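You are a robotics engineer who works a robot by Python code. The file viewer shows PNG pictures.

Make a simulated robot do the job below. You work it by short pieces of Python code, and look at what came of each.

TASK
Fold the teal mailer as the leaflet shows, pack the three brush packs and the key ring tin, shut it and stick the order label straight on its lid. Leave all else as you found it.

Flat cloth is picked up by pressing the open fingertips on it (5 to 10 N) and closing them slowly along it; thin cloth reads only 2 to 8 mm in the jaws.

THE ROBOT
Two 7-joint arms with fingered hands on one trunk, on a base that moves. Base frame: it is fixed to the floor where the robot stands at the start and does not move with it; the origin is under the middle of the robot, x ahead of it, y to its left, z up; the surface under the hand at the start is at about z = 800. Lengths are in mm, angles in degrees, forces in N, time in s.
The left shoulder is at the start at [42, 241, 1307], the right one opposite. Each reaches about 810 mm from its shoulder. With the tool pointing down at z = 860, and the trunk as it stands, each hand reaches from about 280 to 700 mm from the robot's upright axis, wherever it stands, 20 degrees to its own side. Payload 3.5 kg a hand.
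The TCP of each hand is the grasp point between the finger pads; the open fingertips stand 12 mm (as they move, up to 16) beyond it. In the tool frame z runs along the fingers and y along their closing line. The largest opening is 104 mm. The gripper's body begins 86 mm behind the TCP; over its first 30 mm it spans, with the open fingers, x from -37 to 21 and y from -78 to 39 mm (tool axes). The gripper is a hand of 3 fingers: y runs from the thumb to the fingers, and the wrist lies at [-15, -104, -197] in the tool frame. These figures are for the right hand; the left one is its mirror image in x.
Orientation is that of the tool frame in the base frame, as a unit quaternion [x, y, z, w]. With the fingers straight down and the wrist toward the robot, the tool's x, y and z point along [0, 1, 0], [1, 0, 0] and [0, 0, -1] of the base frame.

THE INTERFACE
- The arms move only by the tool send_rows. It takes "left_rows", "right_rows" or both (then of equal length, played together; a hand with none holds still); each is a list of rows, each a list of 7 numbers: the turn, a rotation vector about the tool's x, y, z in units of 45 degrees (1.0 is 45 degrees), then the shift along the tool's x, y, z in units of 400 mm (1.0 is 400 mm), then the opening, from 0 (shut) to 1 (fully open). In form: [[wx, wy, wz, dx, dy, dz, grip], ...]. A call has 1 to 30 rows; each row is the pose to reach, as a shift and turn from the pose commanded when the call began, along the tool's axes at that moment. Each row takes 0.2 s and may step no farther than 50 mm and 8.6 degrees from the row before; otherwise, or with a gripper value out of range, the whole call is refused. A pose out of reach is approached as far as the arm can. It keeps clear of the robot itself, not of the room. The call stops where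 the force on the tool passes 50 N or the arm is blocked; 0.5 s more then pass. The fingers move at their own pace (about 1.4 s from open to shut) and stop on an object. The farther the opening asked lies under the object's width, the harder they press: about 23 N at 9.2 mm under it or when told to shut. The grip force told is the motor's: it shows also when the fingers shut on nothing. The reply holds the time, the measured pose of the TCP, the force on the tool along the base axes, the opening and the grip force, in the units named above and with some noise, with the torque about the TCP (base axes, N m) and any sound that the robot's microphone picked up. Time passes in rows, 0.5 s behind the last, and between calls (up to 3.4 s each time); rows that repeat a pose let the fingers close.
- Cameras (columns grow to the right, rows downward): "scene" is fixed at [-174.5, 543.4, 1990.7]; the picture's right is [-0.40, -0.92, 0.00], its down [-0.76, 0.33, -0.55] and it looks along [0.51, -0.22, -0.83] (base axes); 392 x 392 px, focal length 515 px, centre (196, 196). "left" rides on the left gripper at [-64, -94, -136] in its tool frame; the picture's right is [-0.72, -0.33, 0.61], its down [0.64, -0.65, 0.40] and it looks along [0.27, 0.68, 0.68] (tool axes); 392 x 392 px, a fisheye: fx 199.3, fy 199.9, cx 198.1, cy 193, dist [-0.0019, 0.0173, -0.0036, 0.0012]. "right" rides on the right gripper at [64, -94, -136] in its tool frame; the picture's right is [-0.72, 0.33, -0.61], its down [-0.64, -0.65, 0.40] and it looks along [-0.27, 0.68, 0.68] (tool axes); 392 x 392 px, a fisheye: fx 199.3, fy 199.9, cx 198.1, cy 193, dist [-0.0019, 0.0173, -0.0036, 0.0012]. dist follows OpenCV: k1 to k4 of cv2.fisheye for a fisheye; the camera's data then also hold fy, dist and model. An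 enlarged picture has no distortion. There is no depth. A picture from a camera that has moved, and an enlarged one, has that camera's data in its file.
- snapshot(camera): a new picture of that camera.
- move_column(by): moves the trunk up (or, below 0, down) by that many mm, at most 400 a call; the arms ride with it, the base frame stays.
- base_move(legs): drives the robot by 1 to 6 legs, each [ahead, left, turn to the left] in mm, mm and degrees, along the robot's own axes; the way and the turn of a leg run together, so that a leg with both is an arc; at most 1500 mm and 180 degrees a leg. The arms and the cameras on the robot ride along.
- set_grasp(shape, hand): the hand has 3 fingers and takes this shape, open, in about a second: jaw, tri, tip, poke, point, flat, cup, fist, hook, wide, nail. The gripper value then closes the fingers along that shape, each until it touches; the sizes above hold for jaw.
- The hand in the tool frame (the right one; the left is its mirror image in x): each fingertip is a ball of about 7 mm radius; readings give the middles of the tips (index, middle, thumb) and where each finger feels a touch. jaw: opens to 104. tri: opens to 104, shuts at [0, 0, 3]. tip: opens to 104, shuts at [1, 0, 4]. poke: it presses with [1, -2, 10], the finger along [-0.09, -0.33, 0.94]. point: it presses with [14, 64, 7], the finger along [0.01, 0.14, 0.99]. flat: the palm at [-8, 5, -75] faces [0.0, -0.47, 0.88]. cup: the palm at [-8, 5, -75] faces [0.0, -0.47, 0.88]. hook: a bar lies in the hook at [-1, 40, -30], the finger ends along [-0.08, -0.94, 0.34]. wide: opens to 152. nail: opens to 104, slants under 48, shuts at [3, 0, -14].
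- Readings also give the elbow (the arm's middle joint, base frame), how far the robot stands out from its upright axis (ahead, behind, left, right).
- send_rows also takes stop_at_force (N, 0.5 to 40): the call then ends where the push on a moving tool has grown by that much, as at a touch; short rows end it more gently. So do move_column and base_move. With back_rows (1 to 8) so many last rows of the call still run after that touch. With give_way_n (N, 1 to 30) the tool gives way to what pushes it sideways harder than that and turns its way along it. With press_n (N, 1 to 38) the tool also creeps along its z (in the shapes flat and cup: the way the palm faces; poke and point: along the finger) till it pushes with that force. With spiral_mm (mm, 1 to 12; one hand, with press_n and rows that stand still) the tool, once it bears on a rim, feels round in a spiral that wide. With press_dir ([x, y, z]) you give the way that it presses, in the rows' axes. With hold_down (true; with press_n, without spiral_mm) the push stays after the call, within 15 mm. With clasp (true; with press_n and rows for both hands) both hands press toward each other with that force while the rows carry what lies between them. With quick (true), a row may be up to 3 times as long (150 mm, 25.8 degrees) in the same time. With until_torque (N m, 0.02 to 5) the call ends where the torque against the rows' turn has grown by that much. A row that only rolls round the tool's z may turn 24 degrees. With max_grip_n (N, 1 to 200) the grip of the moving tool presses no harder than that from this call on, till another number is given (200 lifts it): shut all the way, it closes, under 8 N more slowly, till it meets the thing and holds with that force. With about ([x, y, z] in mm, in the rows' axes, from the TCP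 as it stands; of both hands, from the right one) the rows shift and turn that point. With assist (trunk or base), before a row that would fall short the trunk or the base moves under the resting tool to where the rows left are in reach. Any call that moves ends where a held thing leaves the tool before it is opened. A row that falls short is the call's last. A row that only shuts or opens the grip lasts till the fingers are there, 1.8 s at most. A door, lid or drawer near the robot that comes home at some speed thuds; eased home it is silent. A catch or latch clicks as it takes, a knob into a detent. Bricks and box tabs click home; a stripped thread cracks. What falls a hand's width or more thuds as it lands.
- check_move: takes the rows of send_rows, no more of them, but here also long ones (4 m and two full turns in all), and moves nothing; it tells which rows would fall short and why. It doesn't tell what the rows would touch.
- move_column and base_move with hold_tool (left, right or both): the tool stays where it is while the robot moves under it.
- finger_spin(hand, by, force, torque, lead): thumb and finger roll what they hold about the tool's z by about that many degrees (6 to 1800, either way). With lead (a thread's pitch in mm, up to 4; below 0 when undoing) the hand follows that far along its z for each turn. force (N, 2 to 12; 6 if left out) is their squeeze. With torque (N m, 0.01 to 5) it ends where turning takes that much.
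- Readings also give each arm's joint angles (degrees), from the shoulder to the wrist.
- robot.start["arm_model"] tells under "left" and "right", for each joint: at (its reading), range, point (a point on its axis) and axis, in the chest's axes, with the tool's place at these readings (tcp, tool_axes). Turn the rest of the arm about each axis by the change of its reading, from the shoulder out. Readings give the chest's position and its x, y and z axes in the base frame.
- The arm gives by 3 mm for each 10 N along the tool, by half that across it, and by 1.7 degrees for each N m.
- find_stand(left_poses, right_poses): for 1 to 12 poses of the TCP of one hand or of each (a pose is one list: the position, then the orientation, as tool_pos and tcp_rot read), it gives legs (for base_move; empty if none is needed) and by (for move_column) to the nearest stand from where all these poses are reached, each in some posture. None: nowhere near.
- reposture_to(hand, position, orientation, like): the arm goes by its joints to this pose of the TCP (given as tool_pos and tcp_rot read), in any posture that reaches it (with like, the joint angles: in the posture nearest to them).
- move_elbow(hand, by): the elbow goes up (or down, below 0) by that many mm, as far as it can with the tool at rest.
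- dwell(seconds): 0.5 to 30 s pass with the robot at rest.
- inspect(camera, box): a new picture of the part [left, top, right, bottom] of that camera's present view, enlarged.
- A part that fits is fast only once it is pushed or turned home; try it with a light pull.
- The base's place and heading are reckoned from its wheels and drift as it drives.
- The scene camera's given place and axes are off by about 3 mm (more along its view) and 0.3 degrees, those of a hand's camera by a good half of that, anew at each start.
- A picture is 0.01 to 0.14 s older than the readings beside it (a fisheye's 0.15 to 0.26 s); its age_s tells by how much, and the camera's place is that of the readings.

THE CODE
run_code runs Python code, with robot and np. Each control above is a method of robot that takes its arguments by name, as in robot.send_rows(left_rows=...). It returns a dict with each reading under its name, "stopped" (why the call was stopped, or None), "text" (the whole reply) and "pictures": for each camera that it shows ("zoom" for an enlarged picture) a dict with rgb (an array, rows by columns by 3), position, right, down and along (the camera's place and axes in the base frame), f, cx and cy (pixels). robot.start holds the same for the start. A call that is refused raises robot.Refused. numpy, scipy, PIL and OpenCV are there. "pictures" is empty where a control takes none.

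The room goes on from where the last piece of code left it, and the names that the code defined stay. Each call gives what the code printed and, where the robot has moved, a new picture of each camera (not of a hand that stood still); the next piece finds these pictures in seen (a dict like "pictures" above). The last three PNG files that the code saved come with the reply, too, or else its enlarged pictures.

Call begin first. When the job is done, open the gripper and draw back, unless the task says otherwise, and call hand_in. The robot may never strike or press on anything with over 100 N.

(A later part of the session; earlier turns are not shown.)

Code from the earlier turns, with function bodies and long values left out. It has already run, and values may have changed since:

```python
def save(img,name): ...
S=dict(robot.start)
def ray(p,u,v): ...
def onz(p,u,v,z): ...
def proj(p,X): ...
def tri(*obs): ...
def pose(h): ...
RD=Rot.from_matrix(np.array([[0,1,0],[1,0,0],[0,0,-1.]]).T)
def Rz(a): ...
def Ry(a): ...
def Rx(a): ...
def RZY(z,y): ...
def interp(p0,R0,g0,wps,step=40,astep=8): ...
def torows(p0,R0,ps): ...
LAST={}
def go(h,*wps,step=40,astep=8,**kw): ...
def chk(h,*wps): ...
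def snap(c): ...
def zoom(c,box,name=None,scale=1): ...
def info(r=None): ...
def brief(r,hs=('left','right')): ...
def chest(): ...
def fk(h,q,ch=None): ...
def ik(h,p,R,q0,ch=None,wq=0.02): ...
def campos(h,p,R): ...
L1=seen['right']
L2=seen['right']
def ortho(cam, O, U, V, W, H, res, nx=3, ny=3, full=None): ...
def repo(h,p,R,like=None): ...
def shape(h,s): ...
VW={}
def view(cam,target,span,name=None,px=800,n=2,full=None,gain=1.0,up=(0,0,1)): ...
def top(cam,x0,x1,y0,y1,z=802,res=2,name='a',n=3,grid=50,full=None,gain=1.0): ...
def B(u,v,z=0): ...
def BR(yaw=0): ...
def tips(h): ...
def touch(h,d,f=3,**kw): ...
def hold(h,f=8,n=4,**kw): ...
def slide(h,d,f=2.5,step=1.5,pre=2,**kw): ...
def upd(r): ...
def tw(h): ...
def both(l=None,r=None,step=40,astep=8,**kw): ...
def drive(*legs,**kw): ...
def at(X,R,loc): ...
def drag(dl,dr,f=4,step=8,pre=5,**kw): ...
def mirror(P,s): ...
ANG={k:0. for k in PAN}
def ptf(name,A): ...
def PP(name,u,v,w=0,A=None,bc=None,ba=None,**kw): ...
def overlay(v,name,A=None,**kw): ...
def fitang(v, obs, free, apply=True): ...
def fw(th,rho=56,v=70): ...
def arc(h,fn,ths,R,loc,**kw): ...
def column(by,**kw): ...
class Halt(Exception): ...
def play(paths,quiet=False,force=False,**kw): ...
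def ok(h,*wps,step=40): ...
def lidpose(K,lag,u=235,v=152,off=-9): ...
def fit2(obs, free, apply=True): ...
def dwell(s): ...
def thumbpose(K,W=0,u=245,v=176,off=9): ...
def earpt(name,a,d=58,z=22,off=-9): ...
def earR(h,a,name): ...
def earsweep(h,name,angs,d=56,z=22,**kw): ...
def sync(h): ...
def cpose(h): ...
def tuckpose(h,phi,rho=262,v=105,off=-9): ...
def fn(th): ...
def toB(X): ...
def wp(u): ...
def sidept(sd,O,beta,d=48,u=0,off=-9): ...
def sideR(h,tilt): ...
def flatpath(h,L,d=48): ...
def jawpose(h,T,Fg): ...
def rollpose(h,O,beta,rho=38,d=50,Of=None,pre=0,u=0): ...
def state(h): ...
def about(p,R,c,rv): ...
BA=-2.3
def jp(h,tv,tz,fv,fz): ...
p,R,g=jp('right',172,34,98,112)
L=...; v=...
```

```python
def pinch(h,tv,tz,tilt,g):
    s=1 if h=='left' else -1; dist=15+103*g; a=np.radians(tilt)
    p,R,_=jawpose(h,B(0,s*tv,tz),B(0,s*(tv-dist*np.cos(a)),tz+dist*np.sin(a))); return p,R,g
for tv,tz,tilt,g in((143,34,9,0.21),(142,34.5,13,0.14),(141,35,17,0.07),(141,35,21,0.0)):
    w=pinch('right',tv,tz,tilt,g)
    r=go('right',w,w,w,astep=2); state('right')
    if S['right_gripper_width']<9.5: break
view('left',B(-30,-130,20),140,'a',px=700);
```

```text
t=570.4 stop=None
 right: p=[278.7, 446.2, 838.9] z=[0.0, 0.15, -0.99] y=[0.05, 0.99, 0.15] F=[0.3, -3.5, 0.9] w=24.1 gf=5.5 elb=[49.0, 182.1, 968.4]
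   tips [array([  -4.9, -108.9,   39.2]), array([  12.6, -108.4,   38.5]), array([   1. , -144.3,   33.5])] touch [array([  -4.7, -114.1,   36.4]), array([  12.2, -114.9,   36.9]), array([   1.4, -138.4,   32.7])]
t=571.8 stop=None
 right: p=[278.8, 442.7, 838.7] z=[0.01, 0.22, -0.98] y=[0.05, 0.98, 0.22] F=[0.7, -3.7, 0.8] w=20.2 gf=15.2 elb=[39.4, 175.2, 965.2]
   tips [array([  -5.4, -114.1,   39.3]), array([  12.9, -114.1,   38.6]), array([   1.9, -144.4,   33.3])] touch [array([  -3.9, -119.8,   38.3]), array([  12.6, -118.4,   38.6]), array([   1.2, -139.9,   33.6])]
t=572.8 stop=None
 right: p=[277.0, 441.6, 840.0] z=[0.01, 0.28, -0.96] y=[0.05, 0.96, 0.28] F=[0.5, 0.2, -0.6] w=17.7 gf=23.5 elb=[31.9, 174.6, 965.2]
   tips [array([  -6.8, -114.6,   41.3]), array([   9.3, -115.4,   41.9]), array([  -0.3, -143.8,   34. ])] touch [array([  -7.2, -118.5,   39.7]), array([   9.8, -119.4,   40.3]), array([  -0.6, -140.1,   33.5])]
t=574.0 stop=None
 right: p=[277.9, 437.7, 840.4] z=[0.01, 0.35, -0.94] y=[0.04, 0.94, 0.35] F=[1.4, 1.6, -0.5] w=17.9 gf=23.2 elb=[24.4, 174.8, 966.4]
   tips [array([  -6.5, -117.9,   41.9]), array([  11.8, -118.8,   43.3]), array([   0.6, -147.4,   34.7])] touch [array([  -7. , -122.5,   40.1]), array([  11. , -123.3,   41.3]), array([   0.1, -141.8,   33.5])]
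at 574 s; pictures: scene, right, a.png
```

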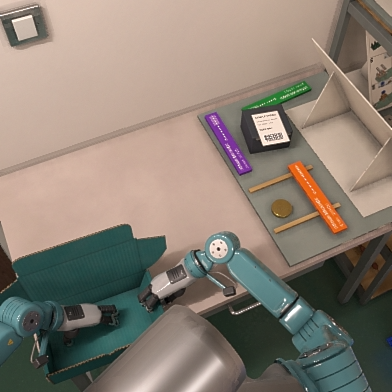

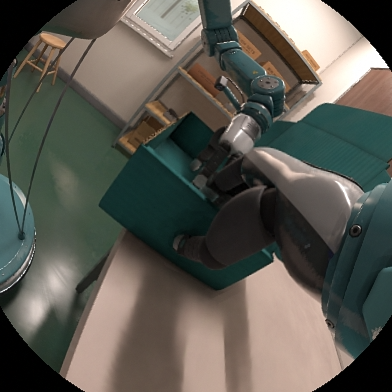

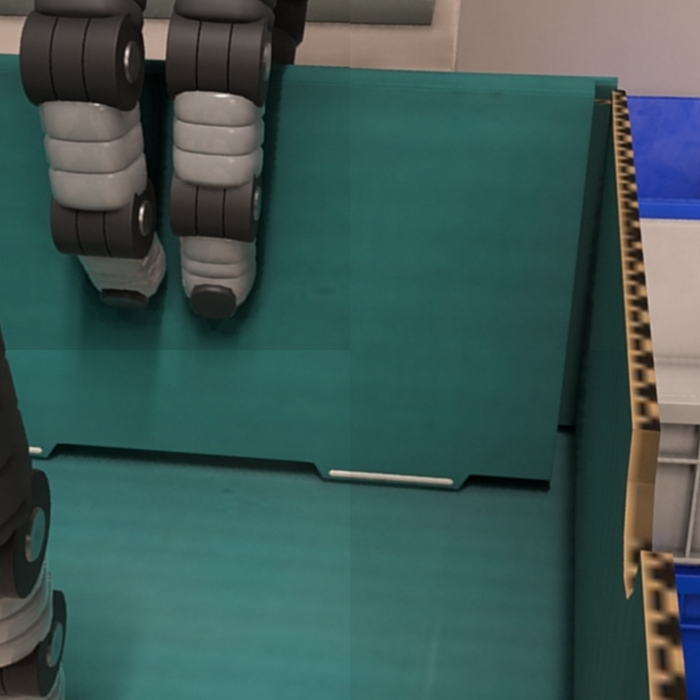

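```python
def pinch2(h,mv,mz,tilt,g):
    # by the middle between the tips
    s=1 if h=='left' else -1; dist=15+103*g; a=np.radians(tilt)
    return pinch(h,mv+dist/2*np.cos(a),mz-dist/2*np.sin(a),tilt,g)
w=pinch2('right',131,37,21,0.16); go('right',w,w,w,w); state('right')
w=pinch2('right',129.5,33,-5,0.16); go('right',w,w,astep=4); state('right')
w=pinch2('right',129.5,33,-5,0.0); go('right',w,w,w,w); state('right')
for mv,mz,tilt in((130,34,2),(131,35,8),(132,36,13),(133,36.5,18)):
    w=pinch2('right',mv,mz,tilt,0.0)
    r=go('right',w,w,w,astep=2); state('right')
    if S['right_gripper_width']<9.5: break
view('left',B(-30,-130,20),140,'a',px=700);
```

```text
t=577.6 stop=None
 right: p=[278.2, 439.4, 841.8] z=[0.02, 0.35, -0.94] y=[0.04, 0.93, 0.35] F=[-0.5, -3.1, 2.2] w=18.2 gf=7.1 elb=[25.2, 173.1, 964.0]
   tips [array([  -4.5, -119.1,   44.6]), array([  12.1, -117.9,   44.3]), array([   0.9, -147. ,   33.4])] touch [array([  -5.4, -124.5,   41.8]), array([  12.5, -124.3,   43. ]), array([  -0.1, -142.1,   34.1])]
t=579.7 stop=None
 right: p=[277.9, 443.9, 837.8] z=[-0.01, -0.09, -1.0] y=[0.04, 0.99, -0.09] F=[-0.7, -4.1, 0.7] w=18.6 gf=4.1 elb=[73.1, 191.3, 983.8]
   tips [array([  -5. , -114.8,   34. ]), array([  11.1, -112.7,   34.1]), array([   0.2, -146.2,   37.3])] touch [array([  -6.1, -120.4,   32.7]), None, array([   1. , -140.8,   35.7])]
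t=581.1 stop=None
 right: p=[277.8, 441.3, 836.8] z=[-0.01, -0.09, -1.0] y=[0.04, 0.99, -0.09] F=[-2.2, -6.6, 0.9] w=15.6 gf=22.7 elb=[73.1, 191.3, 983.8]
   tips [array([  -4.7, -119.4,   32.9]), array([  12.1, -118.2,   33.2]), array([   0. , -146.8,   35.3])] touch [array([  -5. , -124. ,   32.5]), array([  10.8, -124.1,   32.2]), array([   0.4, -142. ,   34.9])]
t=582.4 stop=None
 right: p=[277.0, 440.1, 836.8] z=[0.0, 0.03, -1.0] y=[0.05, 1.0, 0.03] F=[-0.5, -7.5, 0.4] w=14.9 gf=23.2 elb=[58.3, 180.0, 975.9]
   tips [array([  -5.4, -120.3,   34.4]), array([  11.4, -119.2,   34.9]), array([  -1. , -144.9,   34.8])] touch [array([  -4.8, -126.4,   34.2]), array([  10.4, -125.9,   33.7]), array([  -1.1, -141. ,   34.2])]
t=583.5 stop=None
 right: p=[277.2, 439.0, 837.2] z=[0.0, 0.13, -0.99] y=[0.05, 0.99, 0.13] F=[-0.6, -4.8, -0.2] w=13.7 gf=22.8 elb=[45.5, 175.9, 972.7]
   tips [array([  -5.1, -123. ,   36.4]), array([  10.7, -121.5,   37.2]), array([   0.3, -142.8,   35.4])] touch [array([  -4.9, -127.7,   35.3]), array([  10.7, -127.8,   35.3]), array([  -0.4, -137. ,   34.2])]
t=585.0 stop=None
 right: p=[277.2, 436.9, 837.4] z=[0.0, 0.21, -0.98] y=[0.05, 0.98, 0.21] F=[-0.2, -6.0, -0.2] w=10.8 gf=23.0 elb=[35.2, 175.5, 970.1]
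   tips [array([  -6.2, -126.2,   37.4]), array([  11.6, -125.4,   37.8]), array([   0.1, -144.8,   33.4])] touch [array([  -5.5, -129.8,   37. ]), array([  10.8, -129.5,   37.9]), array([  -0.2, -140.1,   33.4])]
t=586.4 stop=None
 right: p=[277.3, 437.2, 837.6] z=[0.02, 0.3, -0.95] y=[0.05, 0.95, 0.3] F=[0.6, -4.6, -1.5] w=10.9 gf=23.4 elb=[29.6, 177.0, 965.8]
   tips [array([  -5.7, -123.6,   37.5]), array([   9.6, -124.8,   38.2]), array([   0.1, -142.3,   33.6])] touch [array([  -6. , -128.6,   39.1]), array([   9.5, -128.8,   39. ]), array([  -0.2, -138.9,   33.6])]
at 587 s; pictures: scene, right, a.png
```

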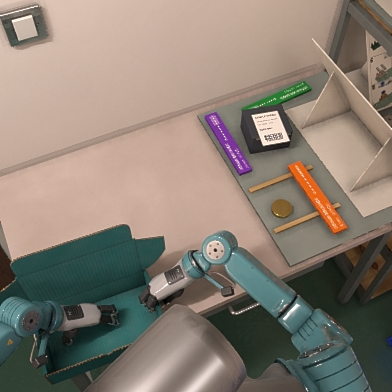

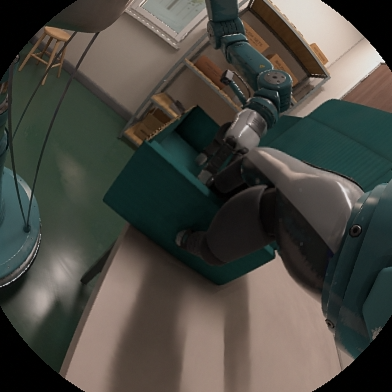

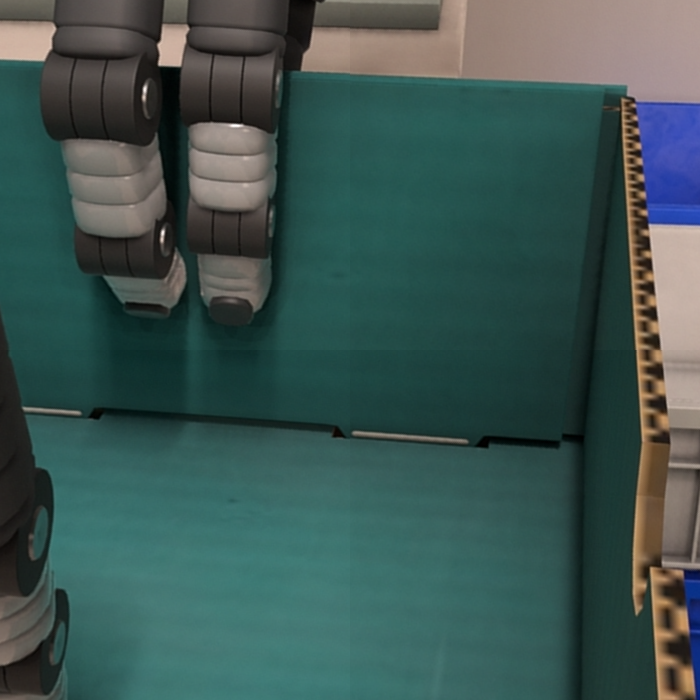

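```python
w=pinch2('right',133,36,18,0.095); go('right',w,w,w,w,quiet=True)
w=pinch2('right',133,28,-5,0.095); go('right',w,w,astep=4); state('right')
w=pinch2('right',132.5,28,-5,0.0); go('right',w,w,w,w); state('right')
for mv,mz,tilt in((133,28.5,2),(133,29,8),(133.5,29.5,13)):
    if S['right_gripper_width']<9.2: break
    w=pinch2('right',mv,mz,tilt,0.0)
    r=go('right',w,w,w,astep=2); state('right')
view('left',B(-30,-130,20),140,'a',px=700);
```

```text
>heard: click, click
t=592.1 stop=None
 right: p=[278.4, 440.6, 832.4] z=[-0.01, -0.09, -1.0] y=[0.04, 1.0, -0.09] F=[-0.1, -1.6, 2.4] w=11.5 gf=4.8 elb=[67.5, 191.0, 981.4]
   tips [array([  -4.9, -122.8,   28.8]), array([  11.8, -122. ,   29.5]), array([   0.8, -143.6,   30.6])] touch [array([  -4.7, -127.9,   28.2]), array([  13. , -128.6,   29.4]), array([   0.9, -138.3,   31.6])]
t=593.3 stop=None
 right: p=[278.4, 440.3, 832.1] z=[-0.01, -0.09, -1.0] y=[0.04, 1.0, -0.09] F=[0.4, -3.1, 1.4] w=9.1 gf=22.7 elb=[67.5, 191.0, 981.4]
   tips [array([  -4.9, -123.5,   28.9]), array([  11.4, -122.9,   29.9]), array([   0.3, -142.3,   30.6])] touch [array([  -5.3, -127.9,   28.4]), array([  12.6, -128.1,   29.8]), array([   0.6, -138.7,   30.5])]
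at 594 s; pictures: scene, right, a.png
```

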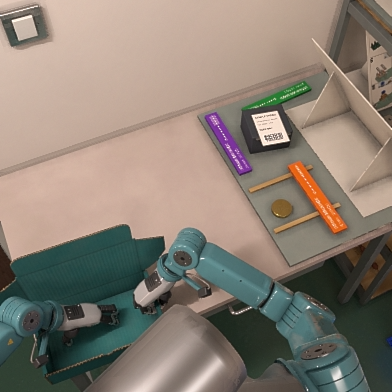

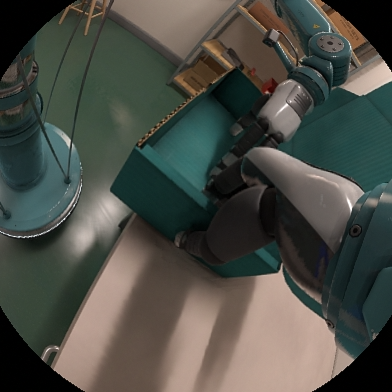

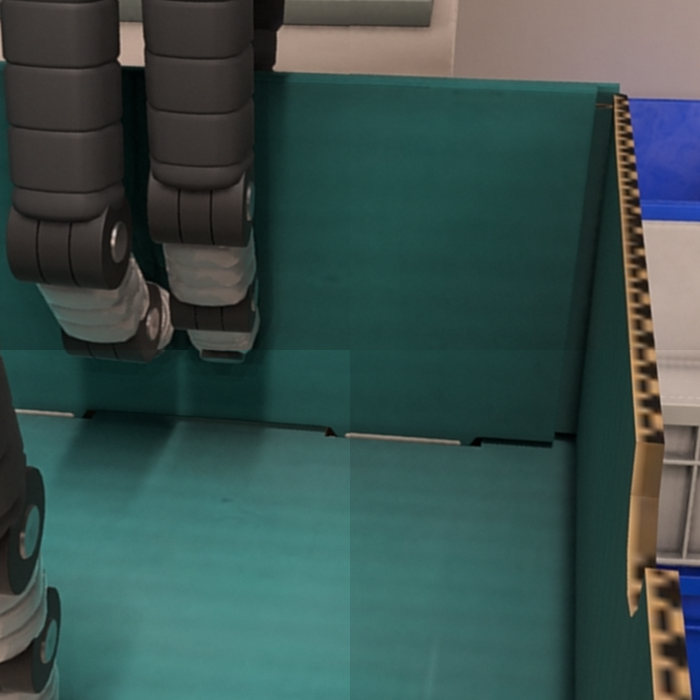

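```python
ANG.update(Or=90,Sr=90,Ir=90,Ker=90,Fer=90)
R=BR(90);c=B(0,-133,36)
go('right',(c,R,0.0),(c,R,0.1),(c,R,0.14),(c,R,0.2),(c,R,0.3),(c,R,0.3)); state('right')
go('right',(c+[0,0,70],R,0.3),(B(-10,-190,130),BR(85)*Rx(-10),0.3),step=20,quiet=True)
view('left',B(-10,-130,30),200,'a',px=800)
pl,Rl=cpose('left')
go('left',(pl+[0,0,30],),(pl+[0,0,115],),(B(-10,190,130),BR(-85)*Rx(-10),0.3),step=25,quiet=True)
v=view('left',B(0,0,40),400,px=1000,n=3);overlay(v,'b');VW['b']=v
v=view('right',B(0,0,40),400,px=1000,n=3);overlay(v,'c');VW['c']=v
```

```text
t=598.1 stop=None
 right: p=[278.1, 440.0, 834.5] z=[-0.0, -0.0, -1.0] y=[0.05, 1.0, -0.0] F=[-0.5, 0.7, 0.1] w=31.3 gf=0.1 elb=[60.4, 184.3, 975.7]
   tips [array([  -5. , -109.8,   30.6]), array([  12. , -111. ,   30.4]), array([   0.6, -156.6,   31.6])] touch []
at 605 s; pictures: scene, right, left, a.png, b.png, c.png
```

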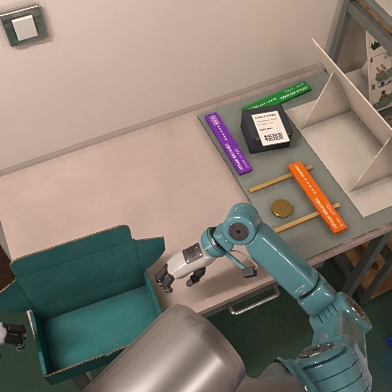

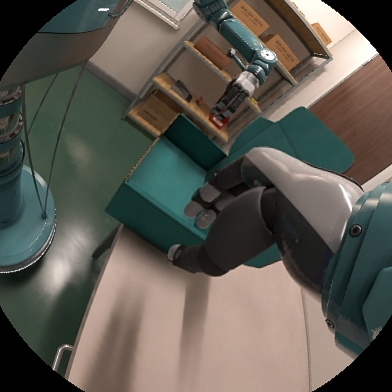

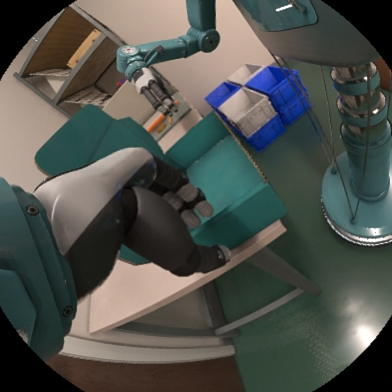

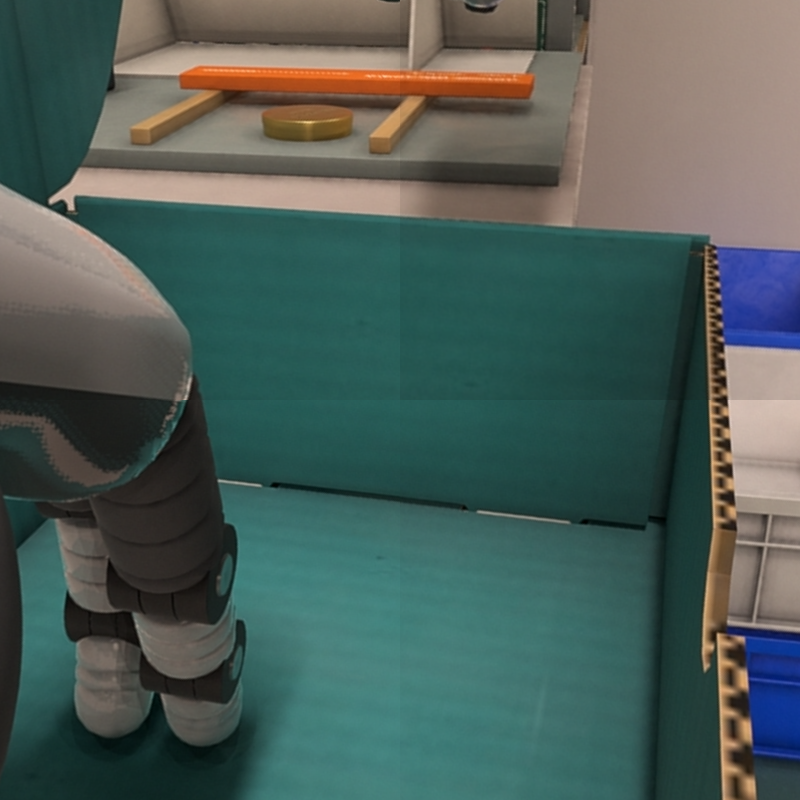

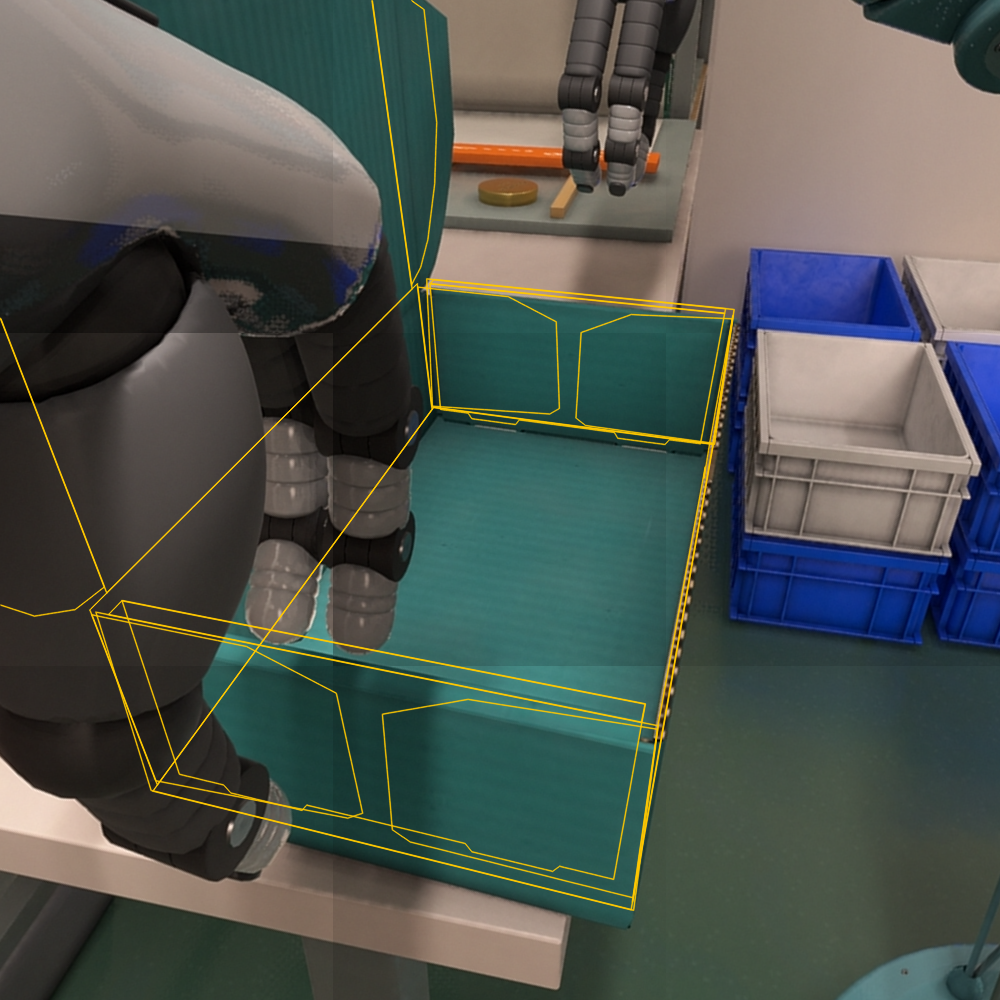

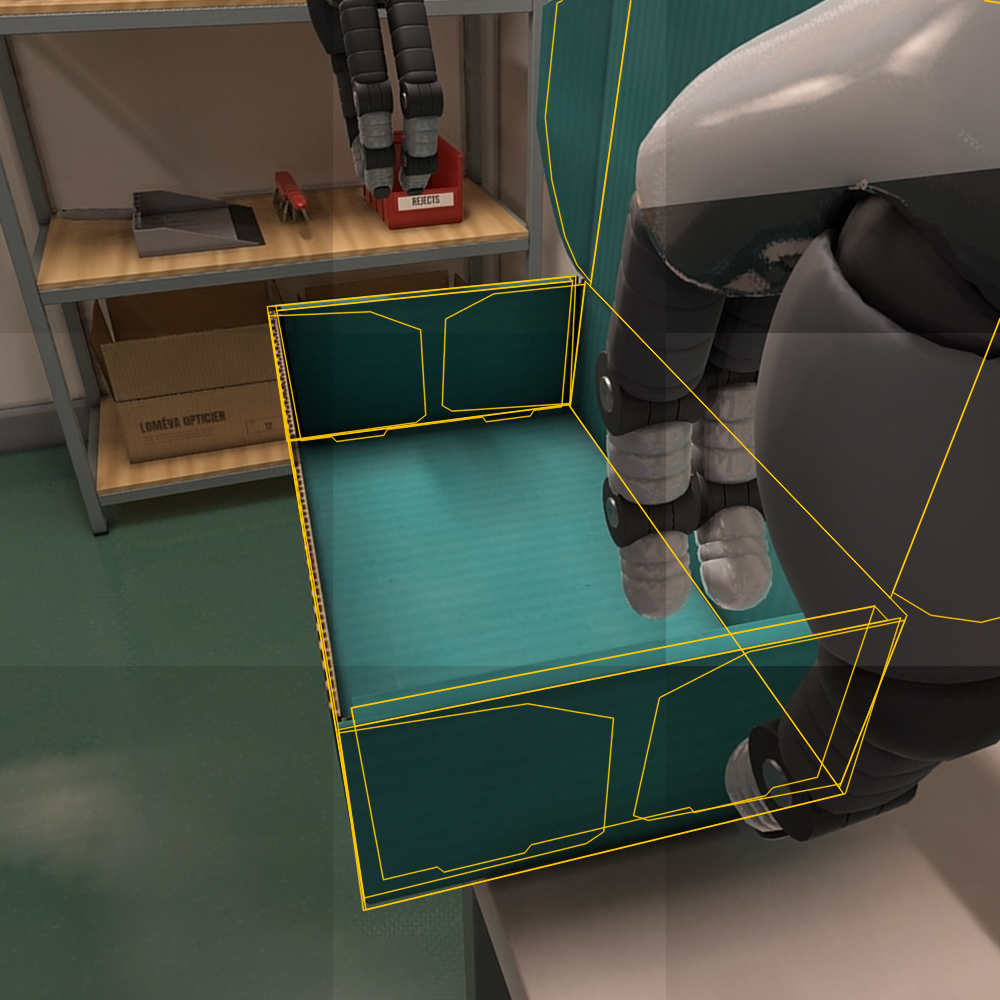

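```python
BC=np.array([283,576.5])
both([(B(-5,135,120),BR(-90),0.35),(B(-5,135,50),BR(-90),0.35)],[(B(-5,-135,120),BR(90),0.35),(B(-5,-135,50),BR(90),0.35)],step=25)
both([(None,None,0.0),(None,None,0.0)],[(None,None,0.0),(None,None,0.0)],max_grip_n=8); state('left');state('right')
BC0,BA0=BC.copy(),BA
wl=[];wr=[]
for f in(0.33,0.66,1):
    BC=BC0+(np.array([390,400.])-BC0)*f; BA=BA0*(1-f)
    wl.append((B(-5,135,50),BR(-90)));wr.append((B(-5,-135,50),BR(90)))
both(wl,wr,step=12)
both([(None,None,0.35),(None,None,0.35)],[(None,None,0.35),(None,None,0.35)],max_grip_n=200,quiet=True)
both([(B(-5,135,120),),(B(-60,230,150),BR(-60))],[(B(-5,-135,120),),(B(-60,-230,150),BR(45))],step=25)
```

```text
t=607.0 stop=None
 left: p=[283.6, 709.7, 850.0] z=[0.0, -0.0, -1.0] y=[-0.04, -1.0, 0.0] F=[0.6, 0.3, 0.3] w=36.6 gf=0.1 elb=[88.7, 984.0, 1095.2]
 right: p=[273.1, 441.5, 850.0] z=[-0.0, -0.0, -1.0] y=[0.04, 1.0, -0.0] F=[-0.9, 0.0, 0.5] w=36.1 gf=0.0 elb=[65.4, 179.8, 983.6]
t=609.3 stop=None
 left: p=[283.5, 709.8, 849.7] z=[-0.0, -0.0, -1.0] y=[-0.04, -1.0, 0.0] F=[0.5, -1.1, 0.1] w=6.8 gf=8.5 elb=[88.7, 984.0, 1095.2]
 right: p=[273.1, 441.9, 850.1] z=[-0.01, -0.0, -1.0] y=[0.04, 1.0, -0.0] F=[0.6, 0.1, 1.1] w=5.8 gf=8.0 elb=[65.4, 179.8, 983.6]
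   tips [array([-11.8, 122.1,  46.5]), array([  5.6, 121.7,  45.3]), array([ -4.9, 141.8,  46.8])] touch [array([-11.4, 126.7,  46.8]), array([  5.1, 126.7,  45.9]), array([ -5.6, 136.4,  46.9])]
   tips [array([  -9.4, -129.4,   46.2]), array([   7. , -127.6,   45.9]), array([  -3.7, -149.3,   47.1])] touch [array([  -9.9, -133.2,   46.7]), array([   6.7, -132.7,   45.9]), array([  -4.2, -142.8,   46.2])]
t=613.5 stop=None
 left: p=[384.4, 534.7, 851.0] z=[-0.01, -0.0, -1.0] y=[-0.01, -1.0, 0.0] F=[0.6, -2.1, 0.3] w=6.1 gf=8.2 elb=[187.7, 815.2, 1083.1]
 right: p=[384.3, 264.9, 850.2] z=[-0.0, -0.01, -1.0] y=[-0.0, 1.0, -0.01] F=[-0.1, 1.9, 0.2] w=5.8 gf=7.8 elb=[122.5, 148.0, 1047.3]
t=618.3 stop=None
 left: p=[332.2, 629.7, 950.2] z=[0.0, -0.0, -1.0] y=[0.5, -0.86, 0.0] F=[0.2, 0.0, -0.5] w=35.3 gf=0.1 elb=[115.4, 918.2, 1039.4]
 right: p=[329.9, 170.4, 950.6] z=[-0.0, -0.0, -1.0] y=[0.7, 0.71, -0.0] F=[-0.2, 0.7, 0.1] w=34.6 gf=0.1 elb=[6.9, 51.9, 1056.1]
at 618 s; pictures: scene, right, left
```

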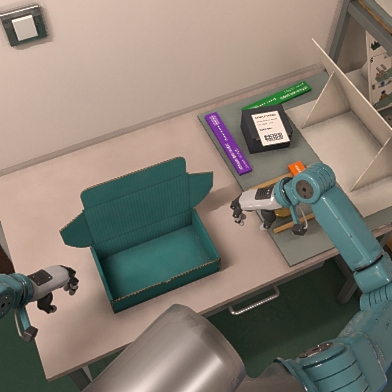

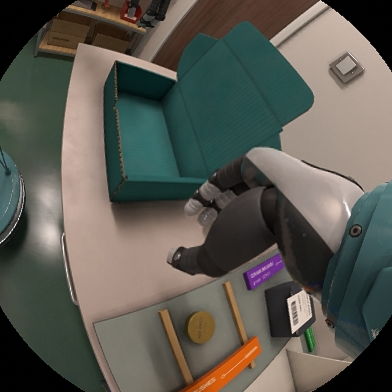

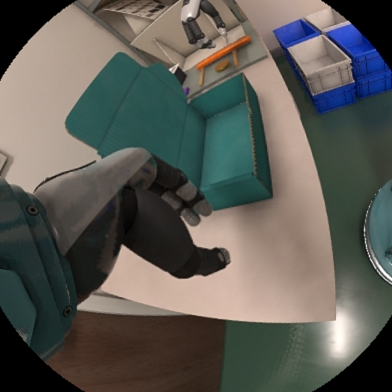

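```python
both([(np.array([300,700,980]),BR(-40),1.0)],[(np.array([330,260,1000]),BR(20),1.0)],quiet=True)
print(tips('left'),tips('right'))
drive([0,-130,0]); 
```

```text
[[338.2 659.2 976.3]
 [351.6 671.2 976.6]
 [254.1 737.  977.7]] [[ 385.   284.9  998.5]
 [ 391.4  269.3  996.8]
 [ 276.1  240.1 1000.5]]
t=621.1 stop=None
 left: p=[299.5, 571.1, 981.1] z=[0.0, -0.0, -1.0] y=[0.76, -0.65, 0.0] F=[0.5, -0.1, 0.7] w=97.9 gf=0.0 elb=[59.9, 722.1, 969.2]
 right: p=[329.7, 128.9, 999.8] z=[-0.0, -0.0, -1.0] y=[0.94, 0.34, -0.0] F=[0.2, 1.1, 0.9] w=95.0 gf=0.1 elb=[44.3, -48.0, 1043.9]
[-144.9, 405.1, -0.1]
at 621 s; pictures: scene, right, left
```

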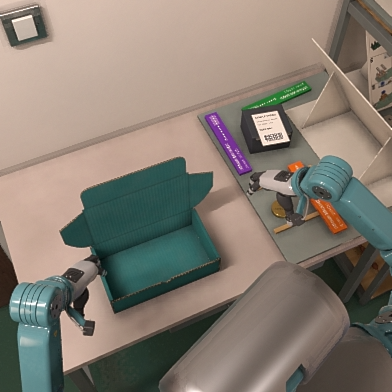

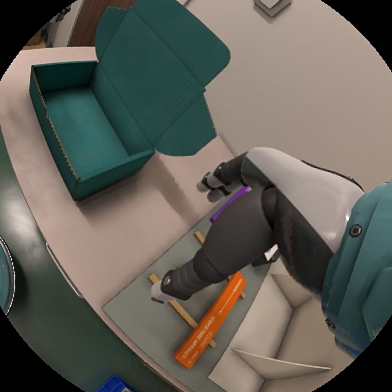

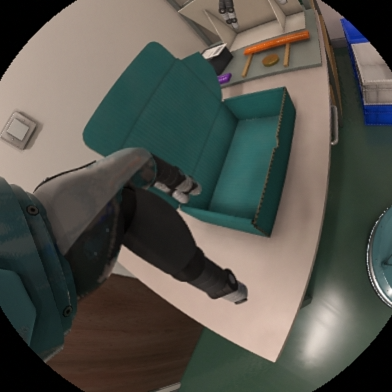

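```python
go('right',(np.array([440,-30,990]),RD)); print(S['right_joint angles'])
view('right',[680,20,830],330,'a',px=1000,n=3); view('right',[410,0,820],330,'b',px=1000,n=3);
view('scene',[690,-60,830],420,'c',px=1000,n=3);
```

```text
t=625.1 stop=None
 right: p=[441.8, -28.5, 990.9] z=[0.0, -0.0, -1.0] y=[1.0, 0.0, 0.0] F=[0.1, -0.1, -0.6] w=95.0 gf=0.1 elb=[78.7, -50.1, 1076.2]
[47.8, 44.9, -14.0, 84.5, 45.6, -80.3, 5.4]
at 628 s; pictures: scene, right, a.png, b.png, c.png
```

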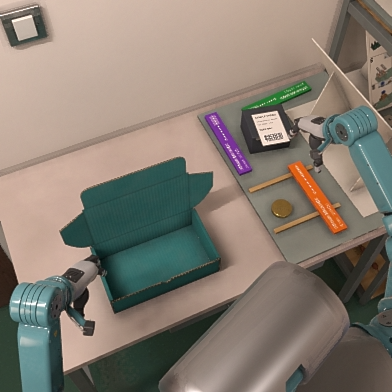

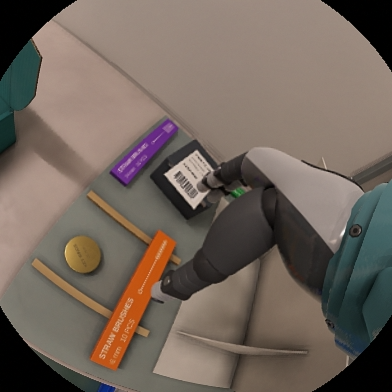

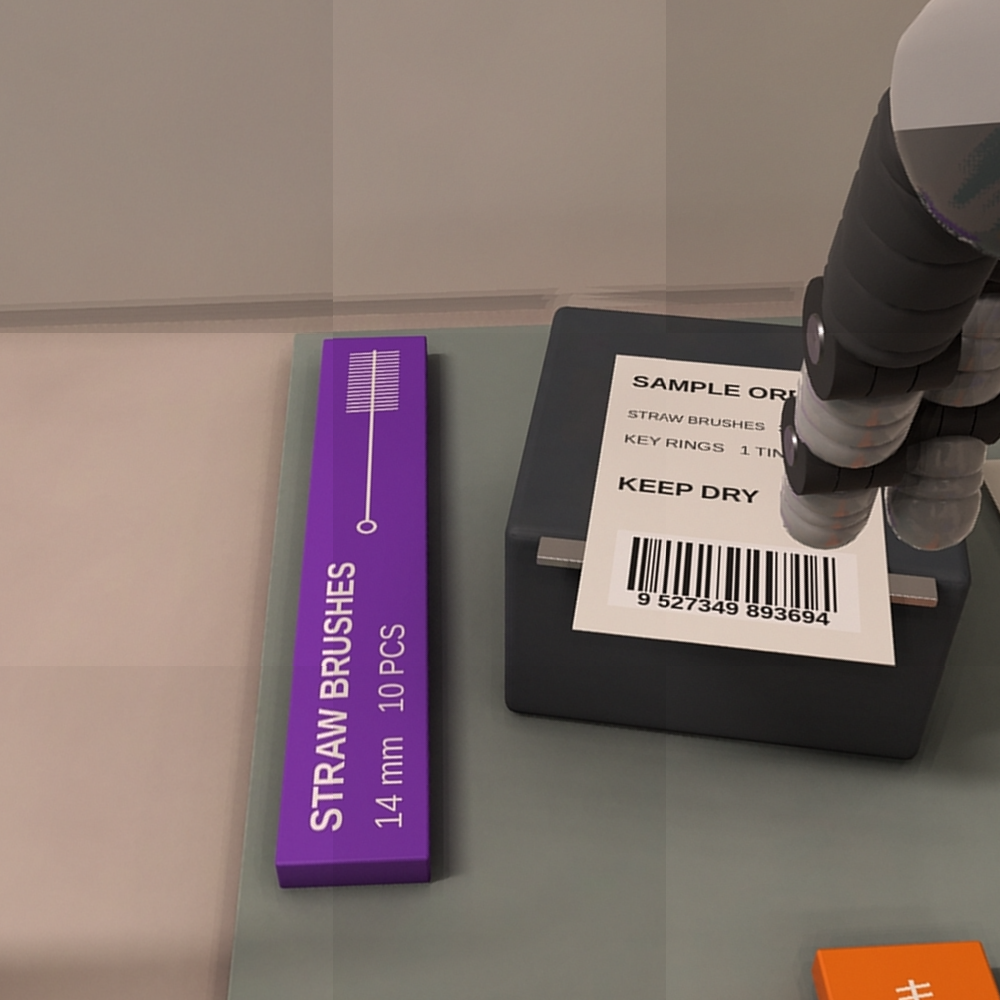

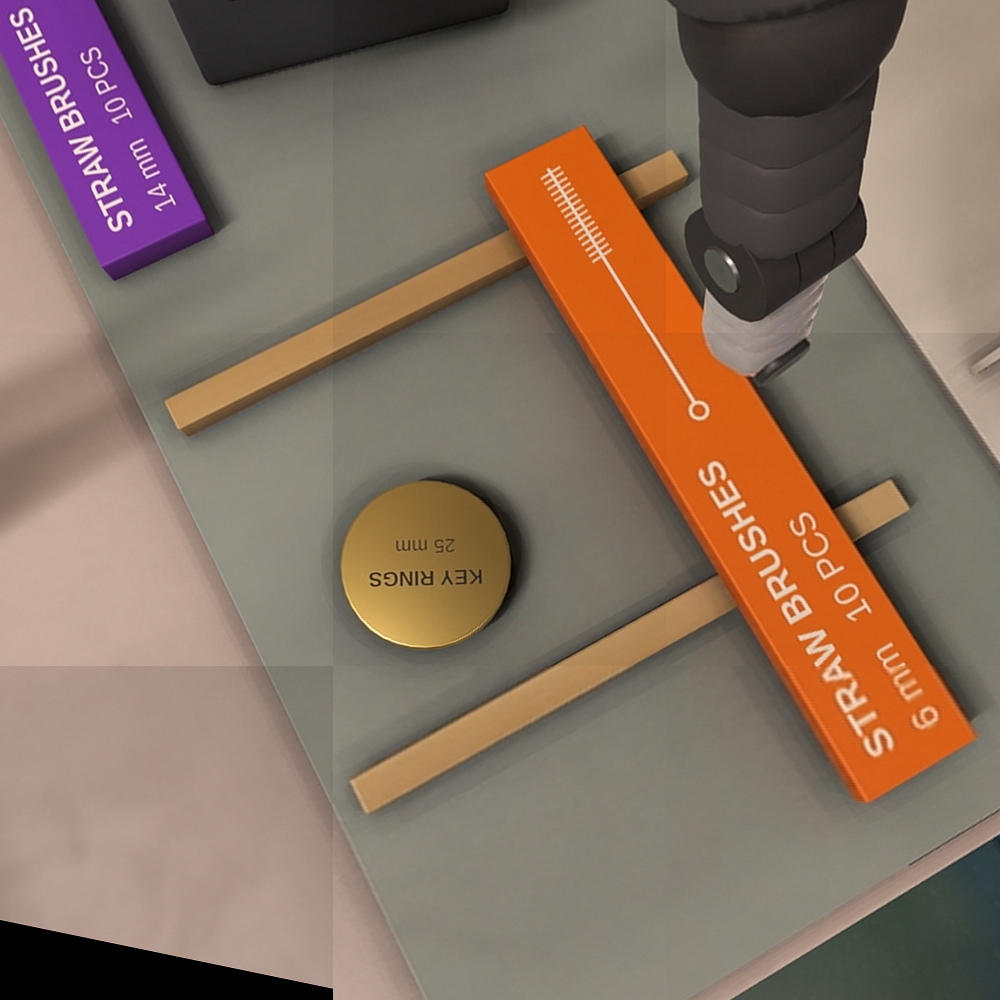

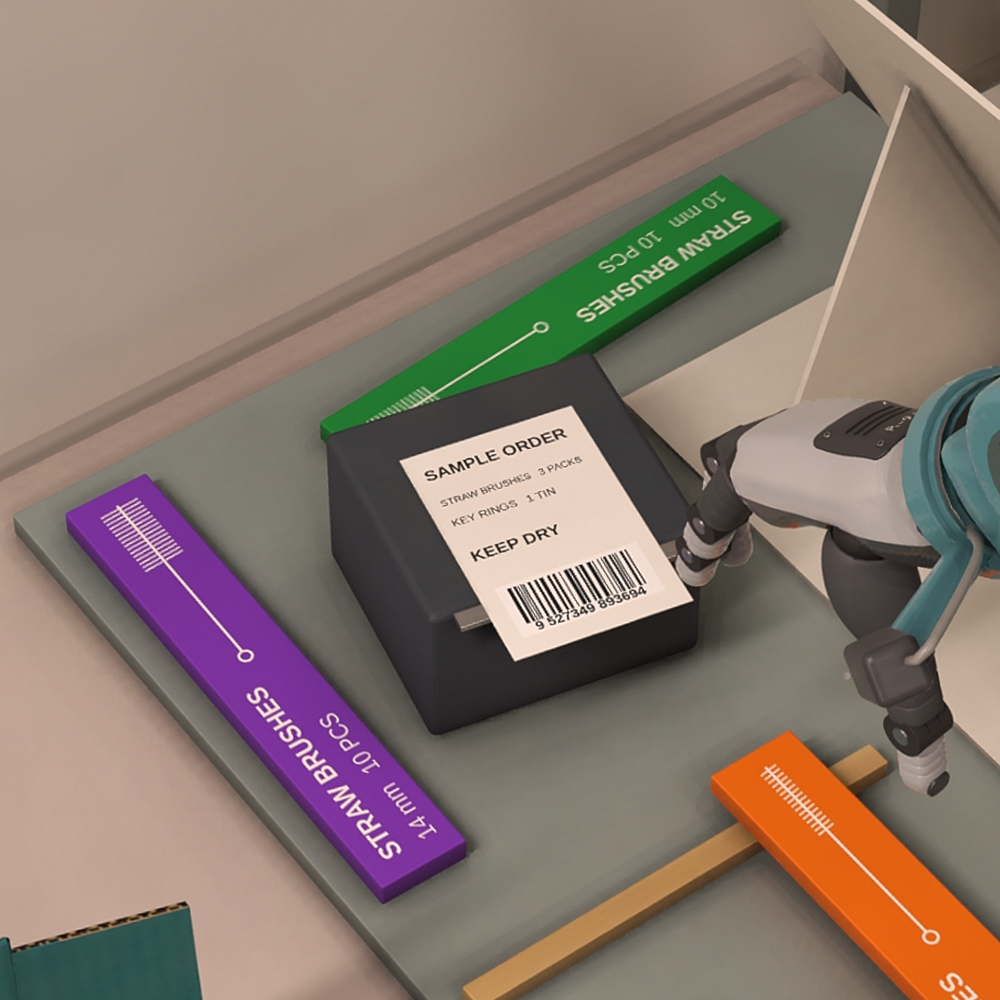

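```python
VW['a1']=VW['a'];VW['b1']=VW['b'];VW['c1']=VW['c']
go('right',(np.array([470,100,950]),Rz(-70)*RD)) if ok('right',(np.array([470,100,950]),Rz(-70)*RD))=='ok' else go('right',(np.array([460,100,950]),Rz(-45)*RD))
print(S['right_joint angles'])
view('right',[680,-20,840],380,'a',px=1000,n=3); view('right',[410,0,820],330,'b',px=1000,n=3);
```

```text
t=632.8 stop=None
 right: p=[469.3, 100.5, 949.7] z=[-0.0, 0.0, -1.0] y=[0.34, -0.94, -0.0] F=[0.0, 0.8, 0.0] w=95.0 gf=0.1 elb=[165.4, 106.3, 1062.6]
[59.3, 12.3, -28.2, 69.0, -7.2, -109.3, 77.4]
at 635 s; pictures: scene, right, a.png, b.png
```

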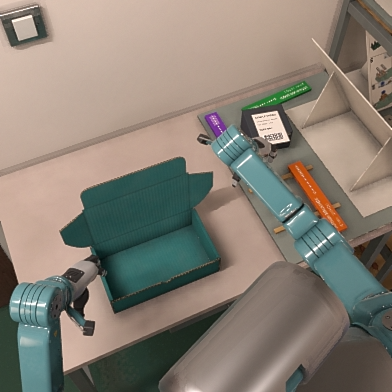

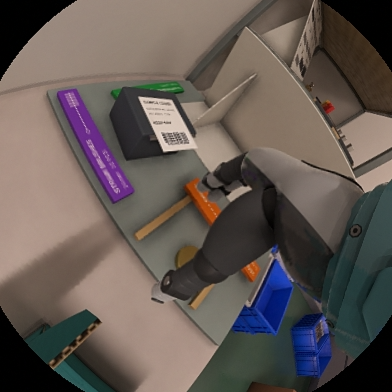

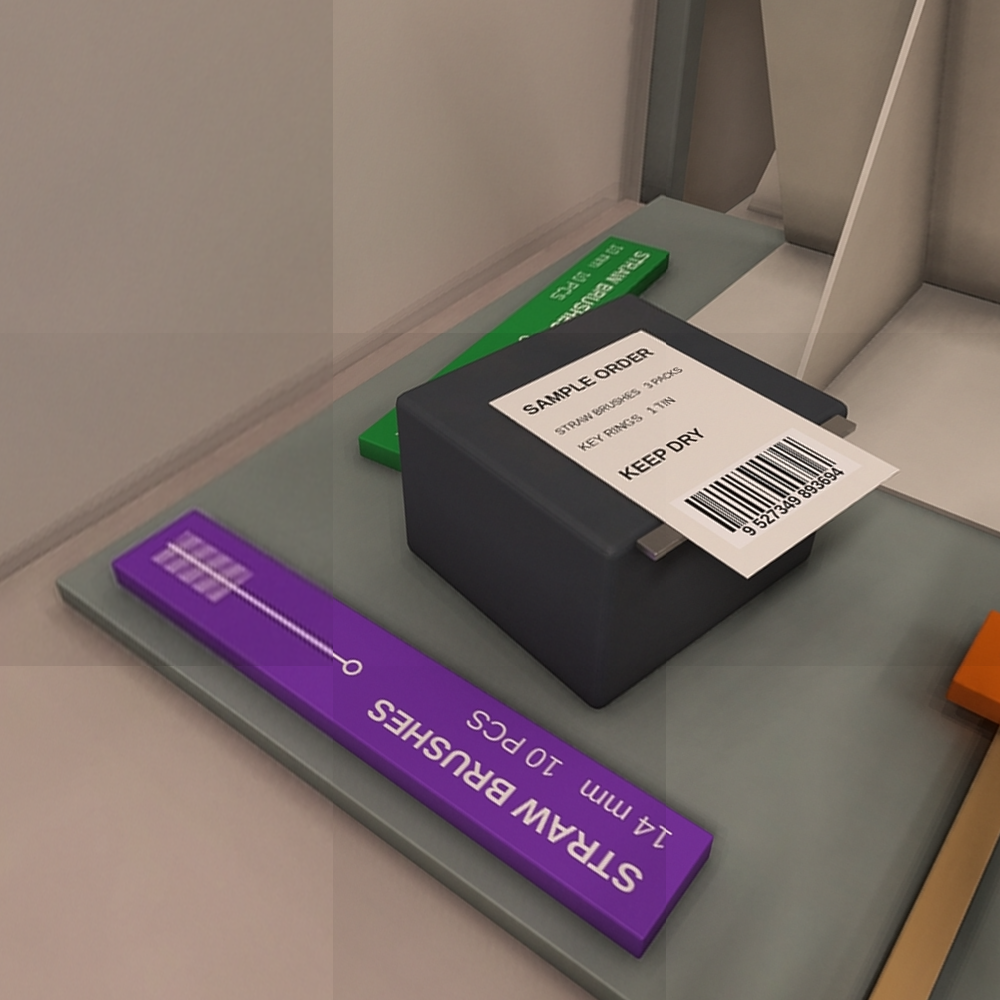

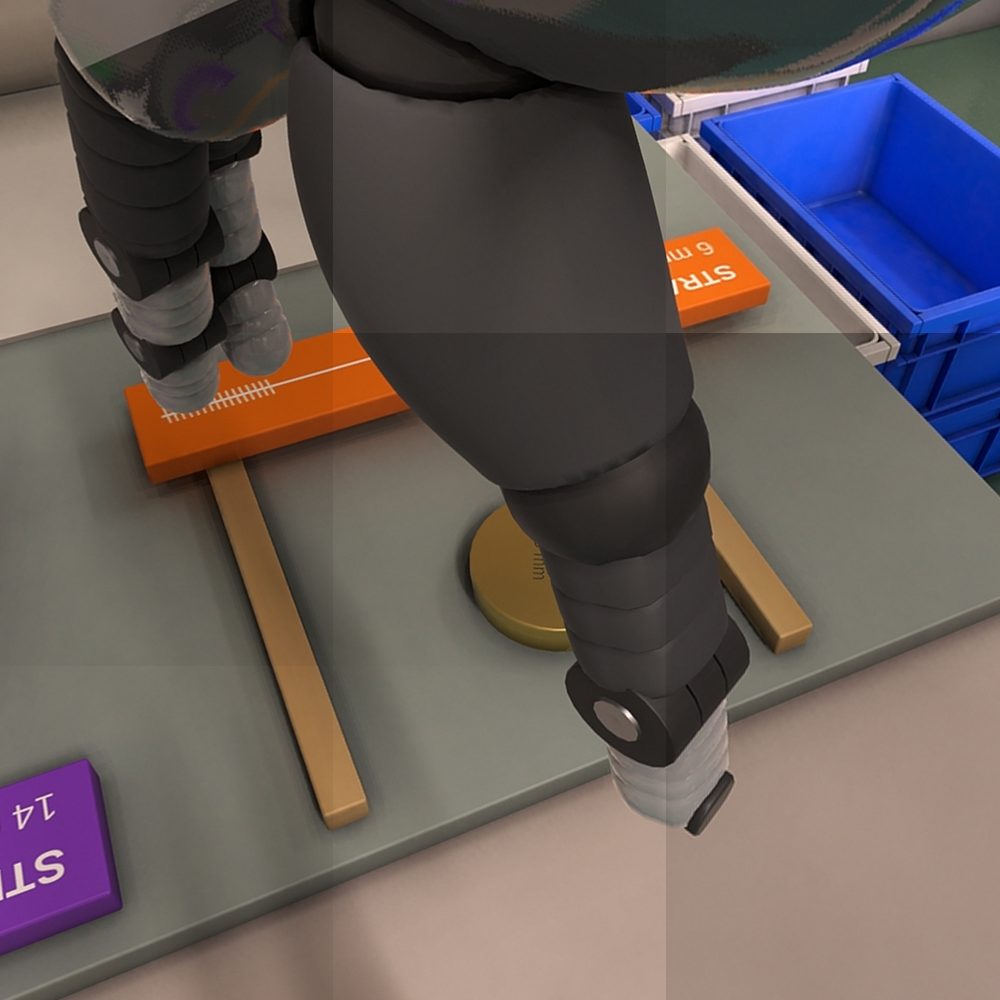

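```python
a1,b1,c1,a2,b2=VW['a1'],VW['b1'],VW['c1'],VW['a'],VW['b']
T={}
def tt(n,*o): X,e=tri(*o); T[n]=X; print(n,X,e)
tt('pur NL',(a1,276,864),(a2,643,935)); tt('pur NR',(a1,430,858),(a2,713,833)); tt('pur FL',(a1,323,339),(a2,112,562)); tt('pur FR',(a1,427,336),(a2,195,509))
tt('pur NL bot',(a1,281,887),(a2,640,957))
tt('lab NL',(a1,573,630),(a2,748,578)); tt('lab NR',(a1,895,665),(a2,901,470)); tt('lab FL',(a1,617,355),(a2,489,401))
tt('disp NL bot',(a1,508,711),(a2,597,708)); tt('disp FL top',(a1,557,308),(a2,398,398)); tt('disp NR top',(a1,970,570),(a2,846,402))
tt('bar L',(a1,538,560),(a2,656,552)); 
tt('or FL',(b1,485,172),(b2,147,463)); tt('or FR',(b1,584,126),(b2,124,388)); tt('or NL',(b1,866,801),(b2,770,283)); tt('or NR',(b1,975,736),(b2,719,228))
tt('dowel',(b1,165,403),(b2,325,817));
for n,u,v,z in(('pur NL',381,888,T['pur NL'][2]),('pur FR',147,475,T['pur FR'][2]),('lab NL',514,661,T['lab NL'][2]),('lab FL',400,460,T['lab FL'][2]),('or FL',711,774,T['or FL'][2])): print('scene',n,onz(c1,u,v,z)-T[n])
print('lab FR',onz(a2,642,331,T['lab FL'][2]),'disp FR',onz(a2,634,294,T['disp FL top'][2]))
for z in(820,822,825):
    print(z,[onz(a2,u,v,z) for u,v in((359,432),(611,237),(669,251))],[onz(c1,u,v,z) for u,v in((321,419),(722,175),(781,220))])
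print('tin',onz(b1,426,563,822),onz(b1,341,563,822),onz(b1,511,563,822))
print('board',tri((a2,658,196),(c1,849,93)),onz(a2,788,241,812),onz(a2,923,284,812))
```

```text
pur NL [548.8  83.5 823.1] [0.8, 0.8]
pur NR [549.7  43.7 821.6] [0.6, 0.6]
pur FL [784.   84.4 824.1] [0.1, 0.1]
pur FR [786.1  44.1 822.6] [0.4, 0.4]
pur NL bot [548.7  83.6 812. ] [0.4, 0.4]
lab NL [569.    7.  886.1] [0.5, 0.5]
lab NR [554.  -67.6 886.4] [0.3, 0.3]
lab FL [681.4 -15.8 886.6] [0.3, 0.3]
disp NL bot [605.7  20.6 812.6] [0.7, 0.7]
disp FL top [709.8   0.4 884.9] [0.0, 0.0]
disp NR top [584.6 -94.7 885.8] [0.3, 0.3]
bar L [595.   13.6 885.3] [0.9, 0.9]
or FL [513.6 -49.  831.6] [0.4, 0.4]
or FR [514.4 -88.9 830.2] [0.6, 0.6]
or NL [276.7 -51.5 832.2] [0.5, 0.5]
or NR [276.8 -90.4 831.9] [0.1, 0.1]
dowel [493.9  84.  819.3] [0.8, 0.8]
scene pur NL [6.7 6.4 0. ]
scene pur FR [7.1 6.9 0. ]
scene lab NL [7.6 5.6 0. ]
scene lab FL [7.4 5.8 0. ]
scene or FL [ 8.4  5.1 -0. ]
lab FR [665.6 -89.8 886.6] disp FR [ 685.4 -115.4  884.9]
820 [array([773.6, -36.7, 820. ]), array([ 794.7, -271. ,  820. ]), array([ 758. , -276.6,  820. ])] [array([780.5, -28.8, 820. ]), array([ 804.6, -264.5,  820. ]), array([ 765.3, -268.4,  820. ])]
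822 [array([771.5, -34.9, 822. ]), array([ 792.5, -267.4,  822. ]), array([ 756.1, -272.9,  822. ])] [array([778.9, -27.9, 822. ]), array([ 802.9, -263.1,  822. ]), array([ 763.7, -267. ,  822. ])]
825 [array([768.4, -32.1, 825. ]), array([ 789.1, -262. ,  825. ]), array([ 753.2, -267.5,  825. ])] [array([776.4, -26.4, 825. ]), array([ 800.4, -261.1,  825. ]), array([ 761.3, -264.9,  825. ])]
tin [402.3  31.1 822. ] [415.1  55.4 822. ] [389.4   6.9 822. ]
board (array([ 813.2, -349.2,  816.9]), [3.9, 3.9]) [ 716.1 -347.8  812. ] [ 631.4 -345.1  812. ]
at 635 s; pictures: none, as the robot has not moved
```

```python
print(tri((seen['right'],247,27),(L1,117,174),(L2,170,238)))
print(ok('left',(np.array([170,790,960]),BR(-50))))
go('left',(np.array([170,790,960]),BR(-50)))
go('right',(np.array([330,200,980]),Rz(10)*RD))
drive([135,-110,0]); info()
BC=np.array([390,396.]);BA=0
v=view('left',B(0,0,40),420,px=900,n=3);overlay(v,'a');VW['a']=v
top('right',250,820,-150,130,z=823,res=2,name='b',n=3);
```

```text
(array([ 714.3, -198.9, 1077. ]), [0.4, 1.5, 1.1])
ok
t=638.5 stop=None
 left: p=[169.0, 789.8, 957.7] z=[0.0, -0.0, -1.0] y=[0.64, -0.77, 0.0] F=[1.0, 0.1, -0.7] w=97.9 gf=0.0 elb=[-126.1, 855.6, 1012.5]
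t=641.0 stop=None
 right: p=[328.4, 200.8, 980.5] z=[-0.0, -0.0, -1.0] y=[0.98, 0.18, -0.0] F=[-0.2, 0.1, 0.1] w=95.0 gf=0.1 elb=[73.6, 4.6, 1015.6]
t=642.8 stop=None
 left: p=[304.1, 677.6, 958.0] z=[0.0, -0.01, -1.0] y=[0.64, -0.77, 0.01] F=[-0.2, 0.0, -0.7] w=97.9 gf=0.0 elb=[9.5, 742.9, 1012.6]
 right: p=[462.5, 88.4, 979.9] z=[-0.0, 0.0, -1.0] y=[0.99, 0.17, -0.0] F=[1.3, -0.5, -0.3] w=95.0 gf=0.1 elb=[201.8, -109.1, 1014.8]
[-13.0, 289.3, -0.2]
    left_joint angles: [-11.5, 41.5, 41.1, 125.7, -96.7, 97.6, 139.9]
    left_elbow: [9.5, 742.9, 1012.6]
    right_joint angles: [38.1, 33.4, -26.1, 125.7, 32.9, -99.2, 32.1]
    right_elbow: [201.8, -109.1, 1014.8]
    trunk travel left (down, up): [-318.0, 436.0]
    robot x, y, heading: [-13.0, 289.3, -0.2]
    stands out: [551.0, 240.0, 541.0, 469.0]
    chest position: [30.1, 288.6, 1224.0]
at 644 s; pictures: scene, right, left, a.png, b.png
```

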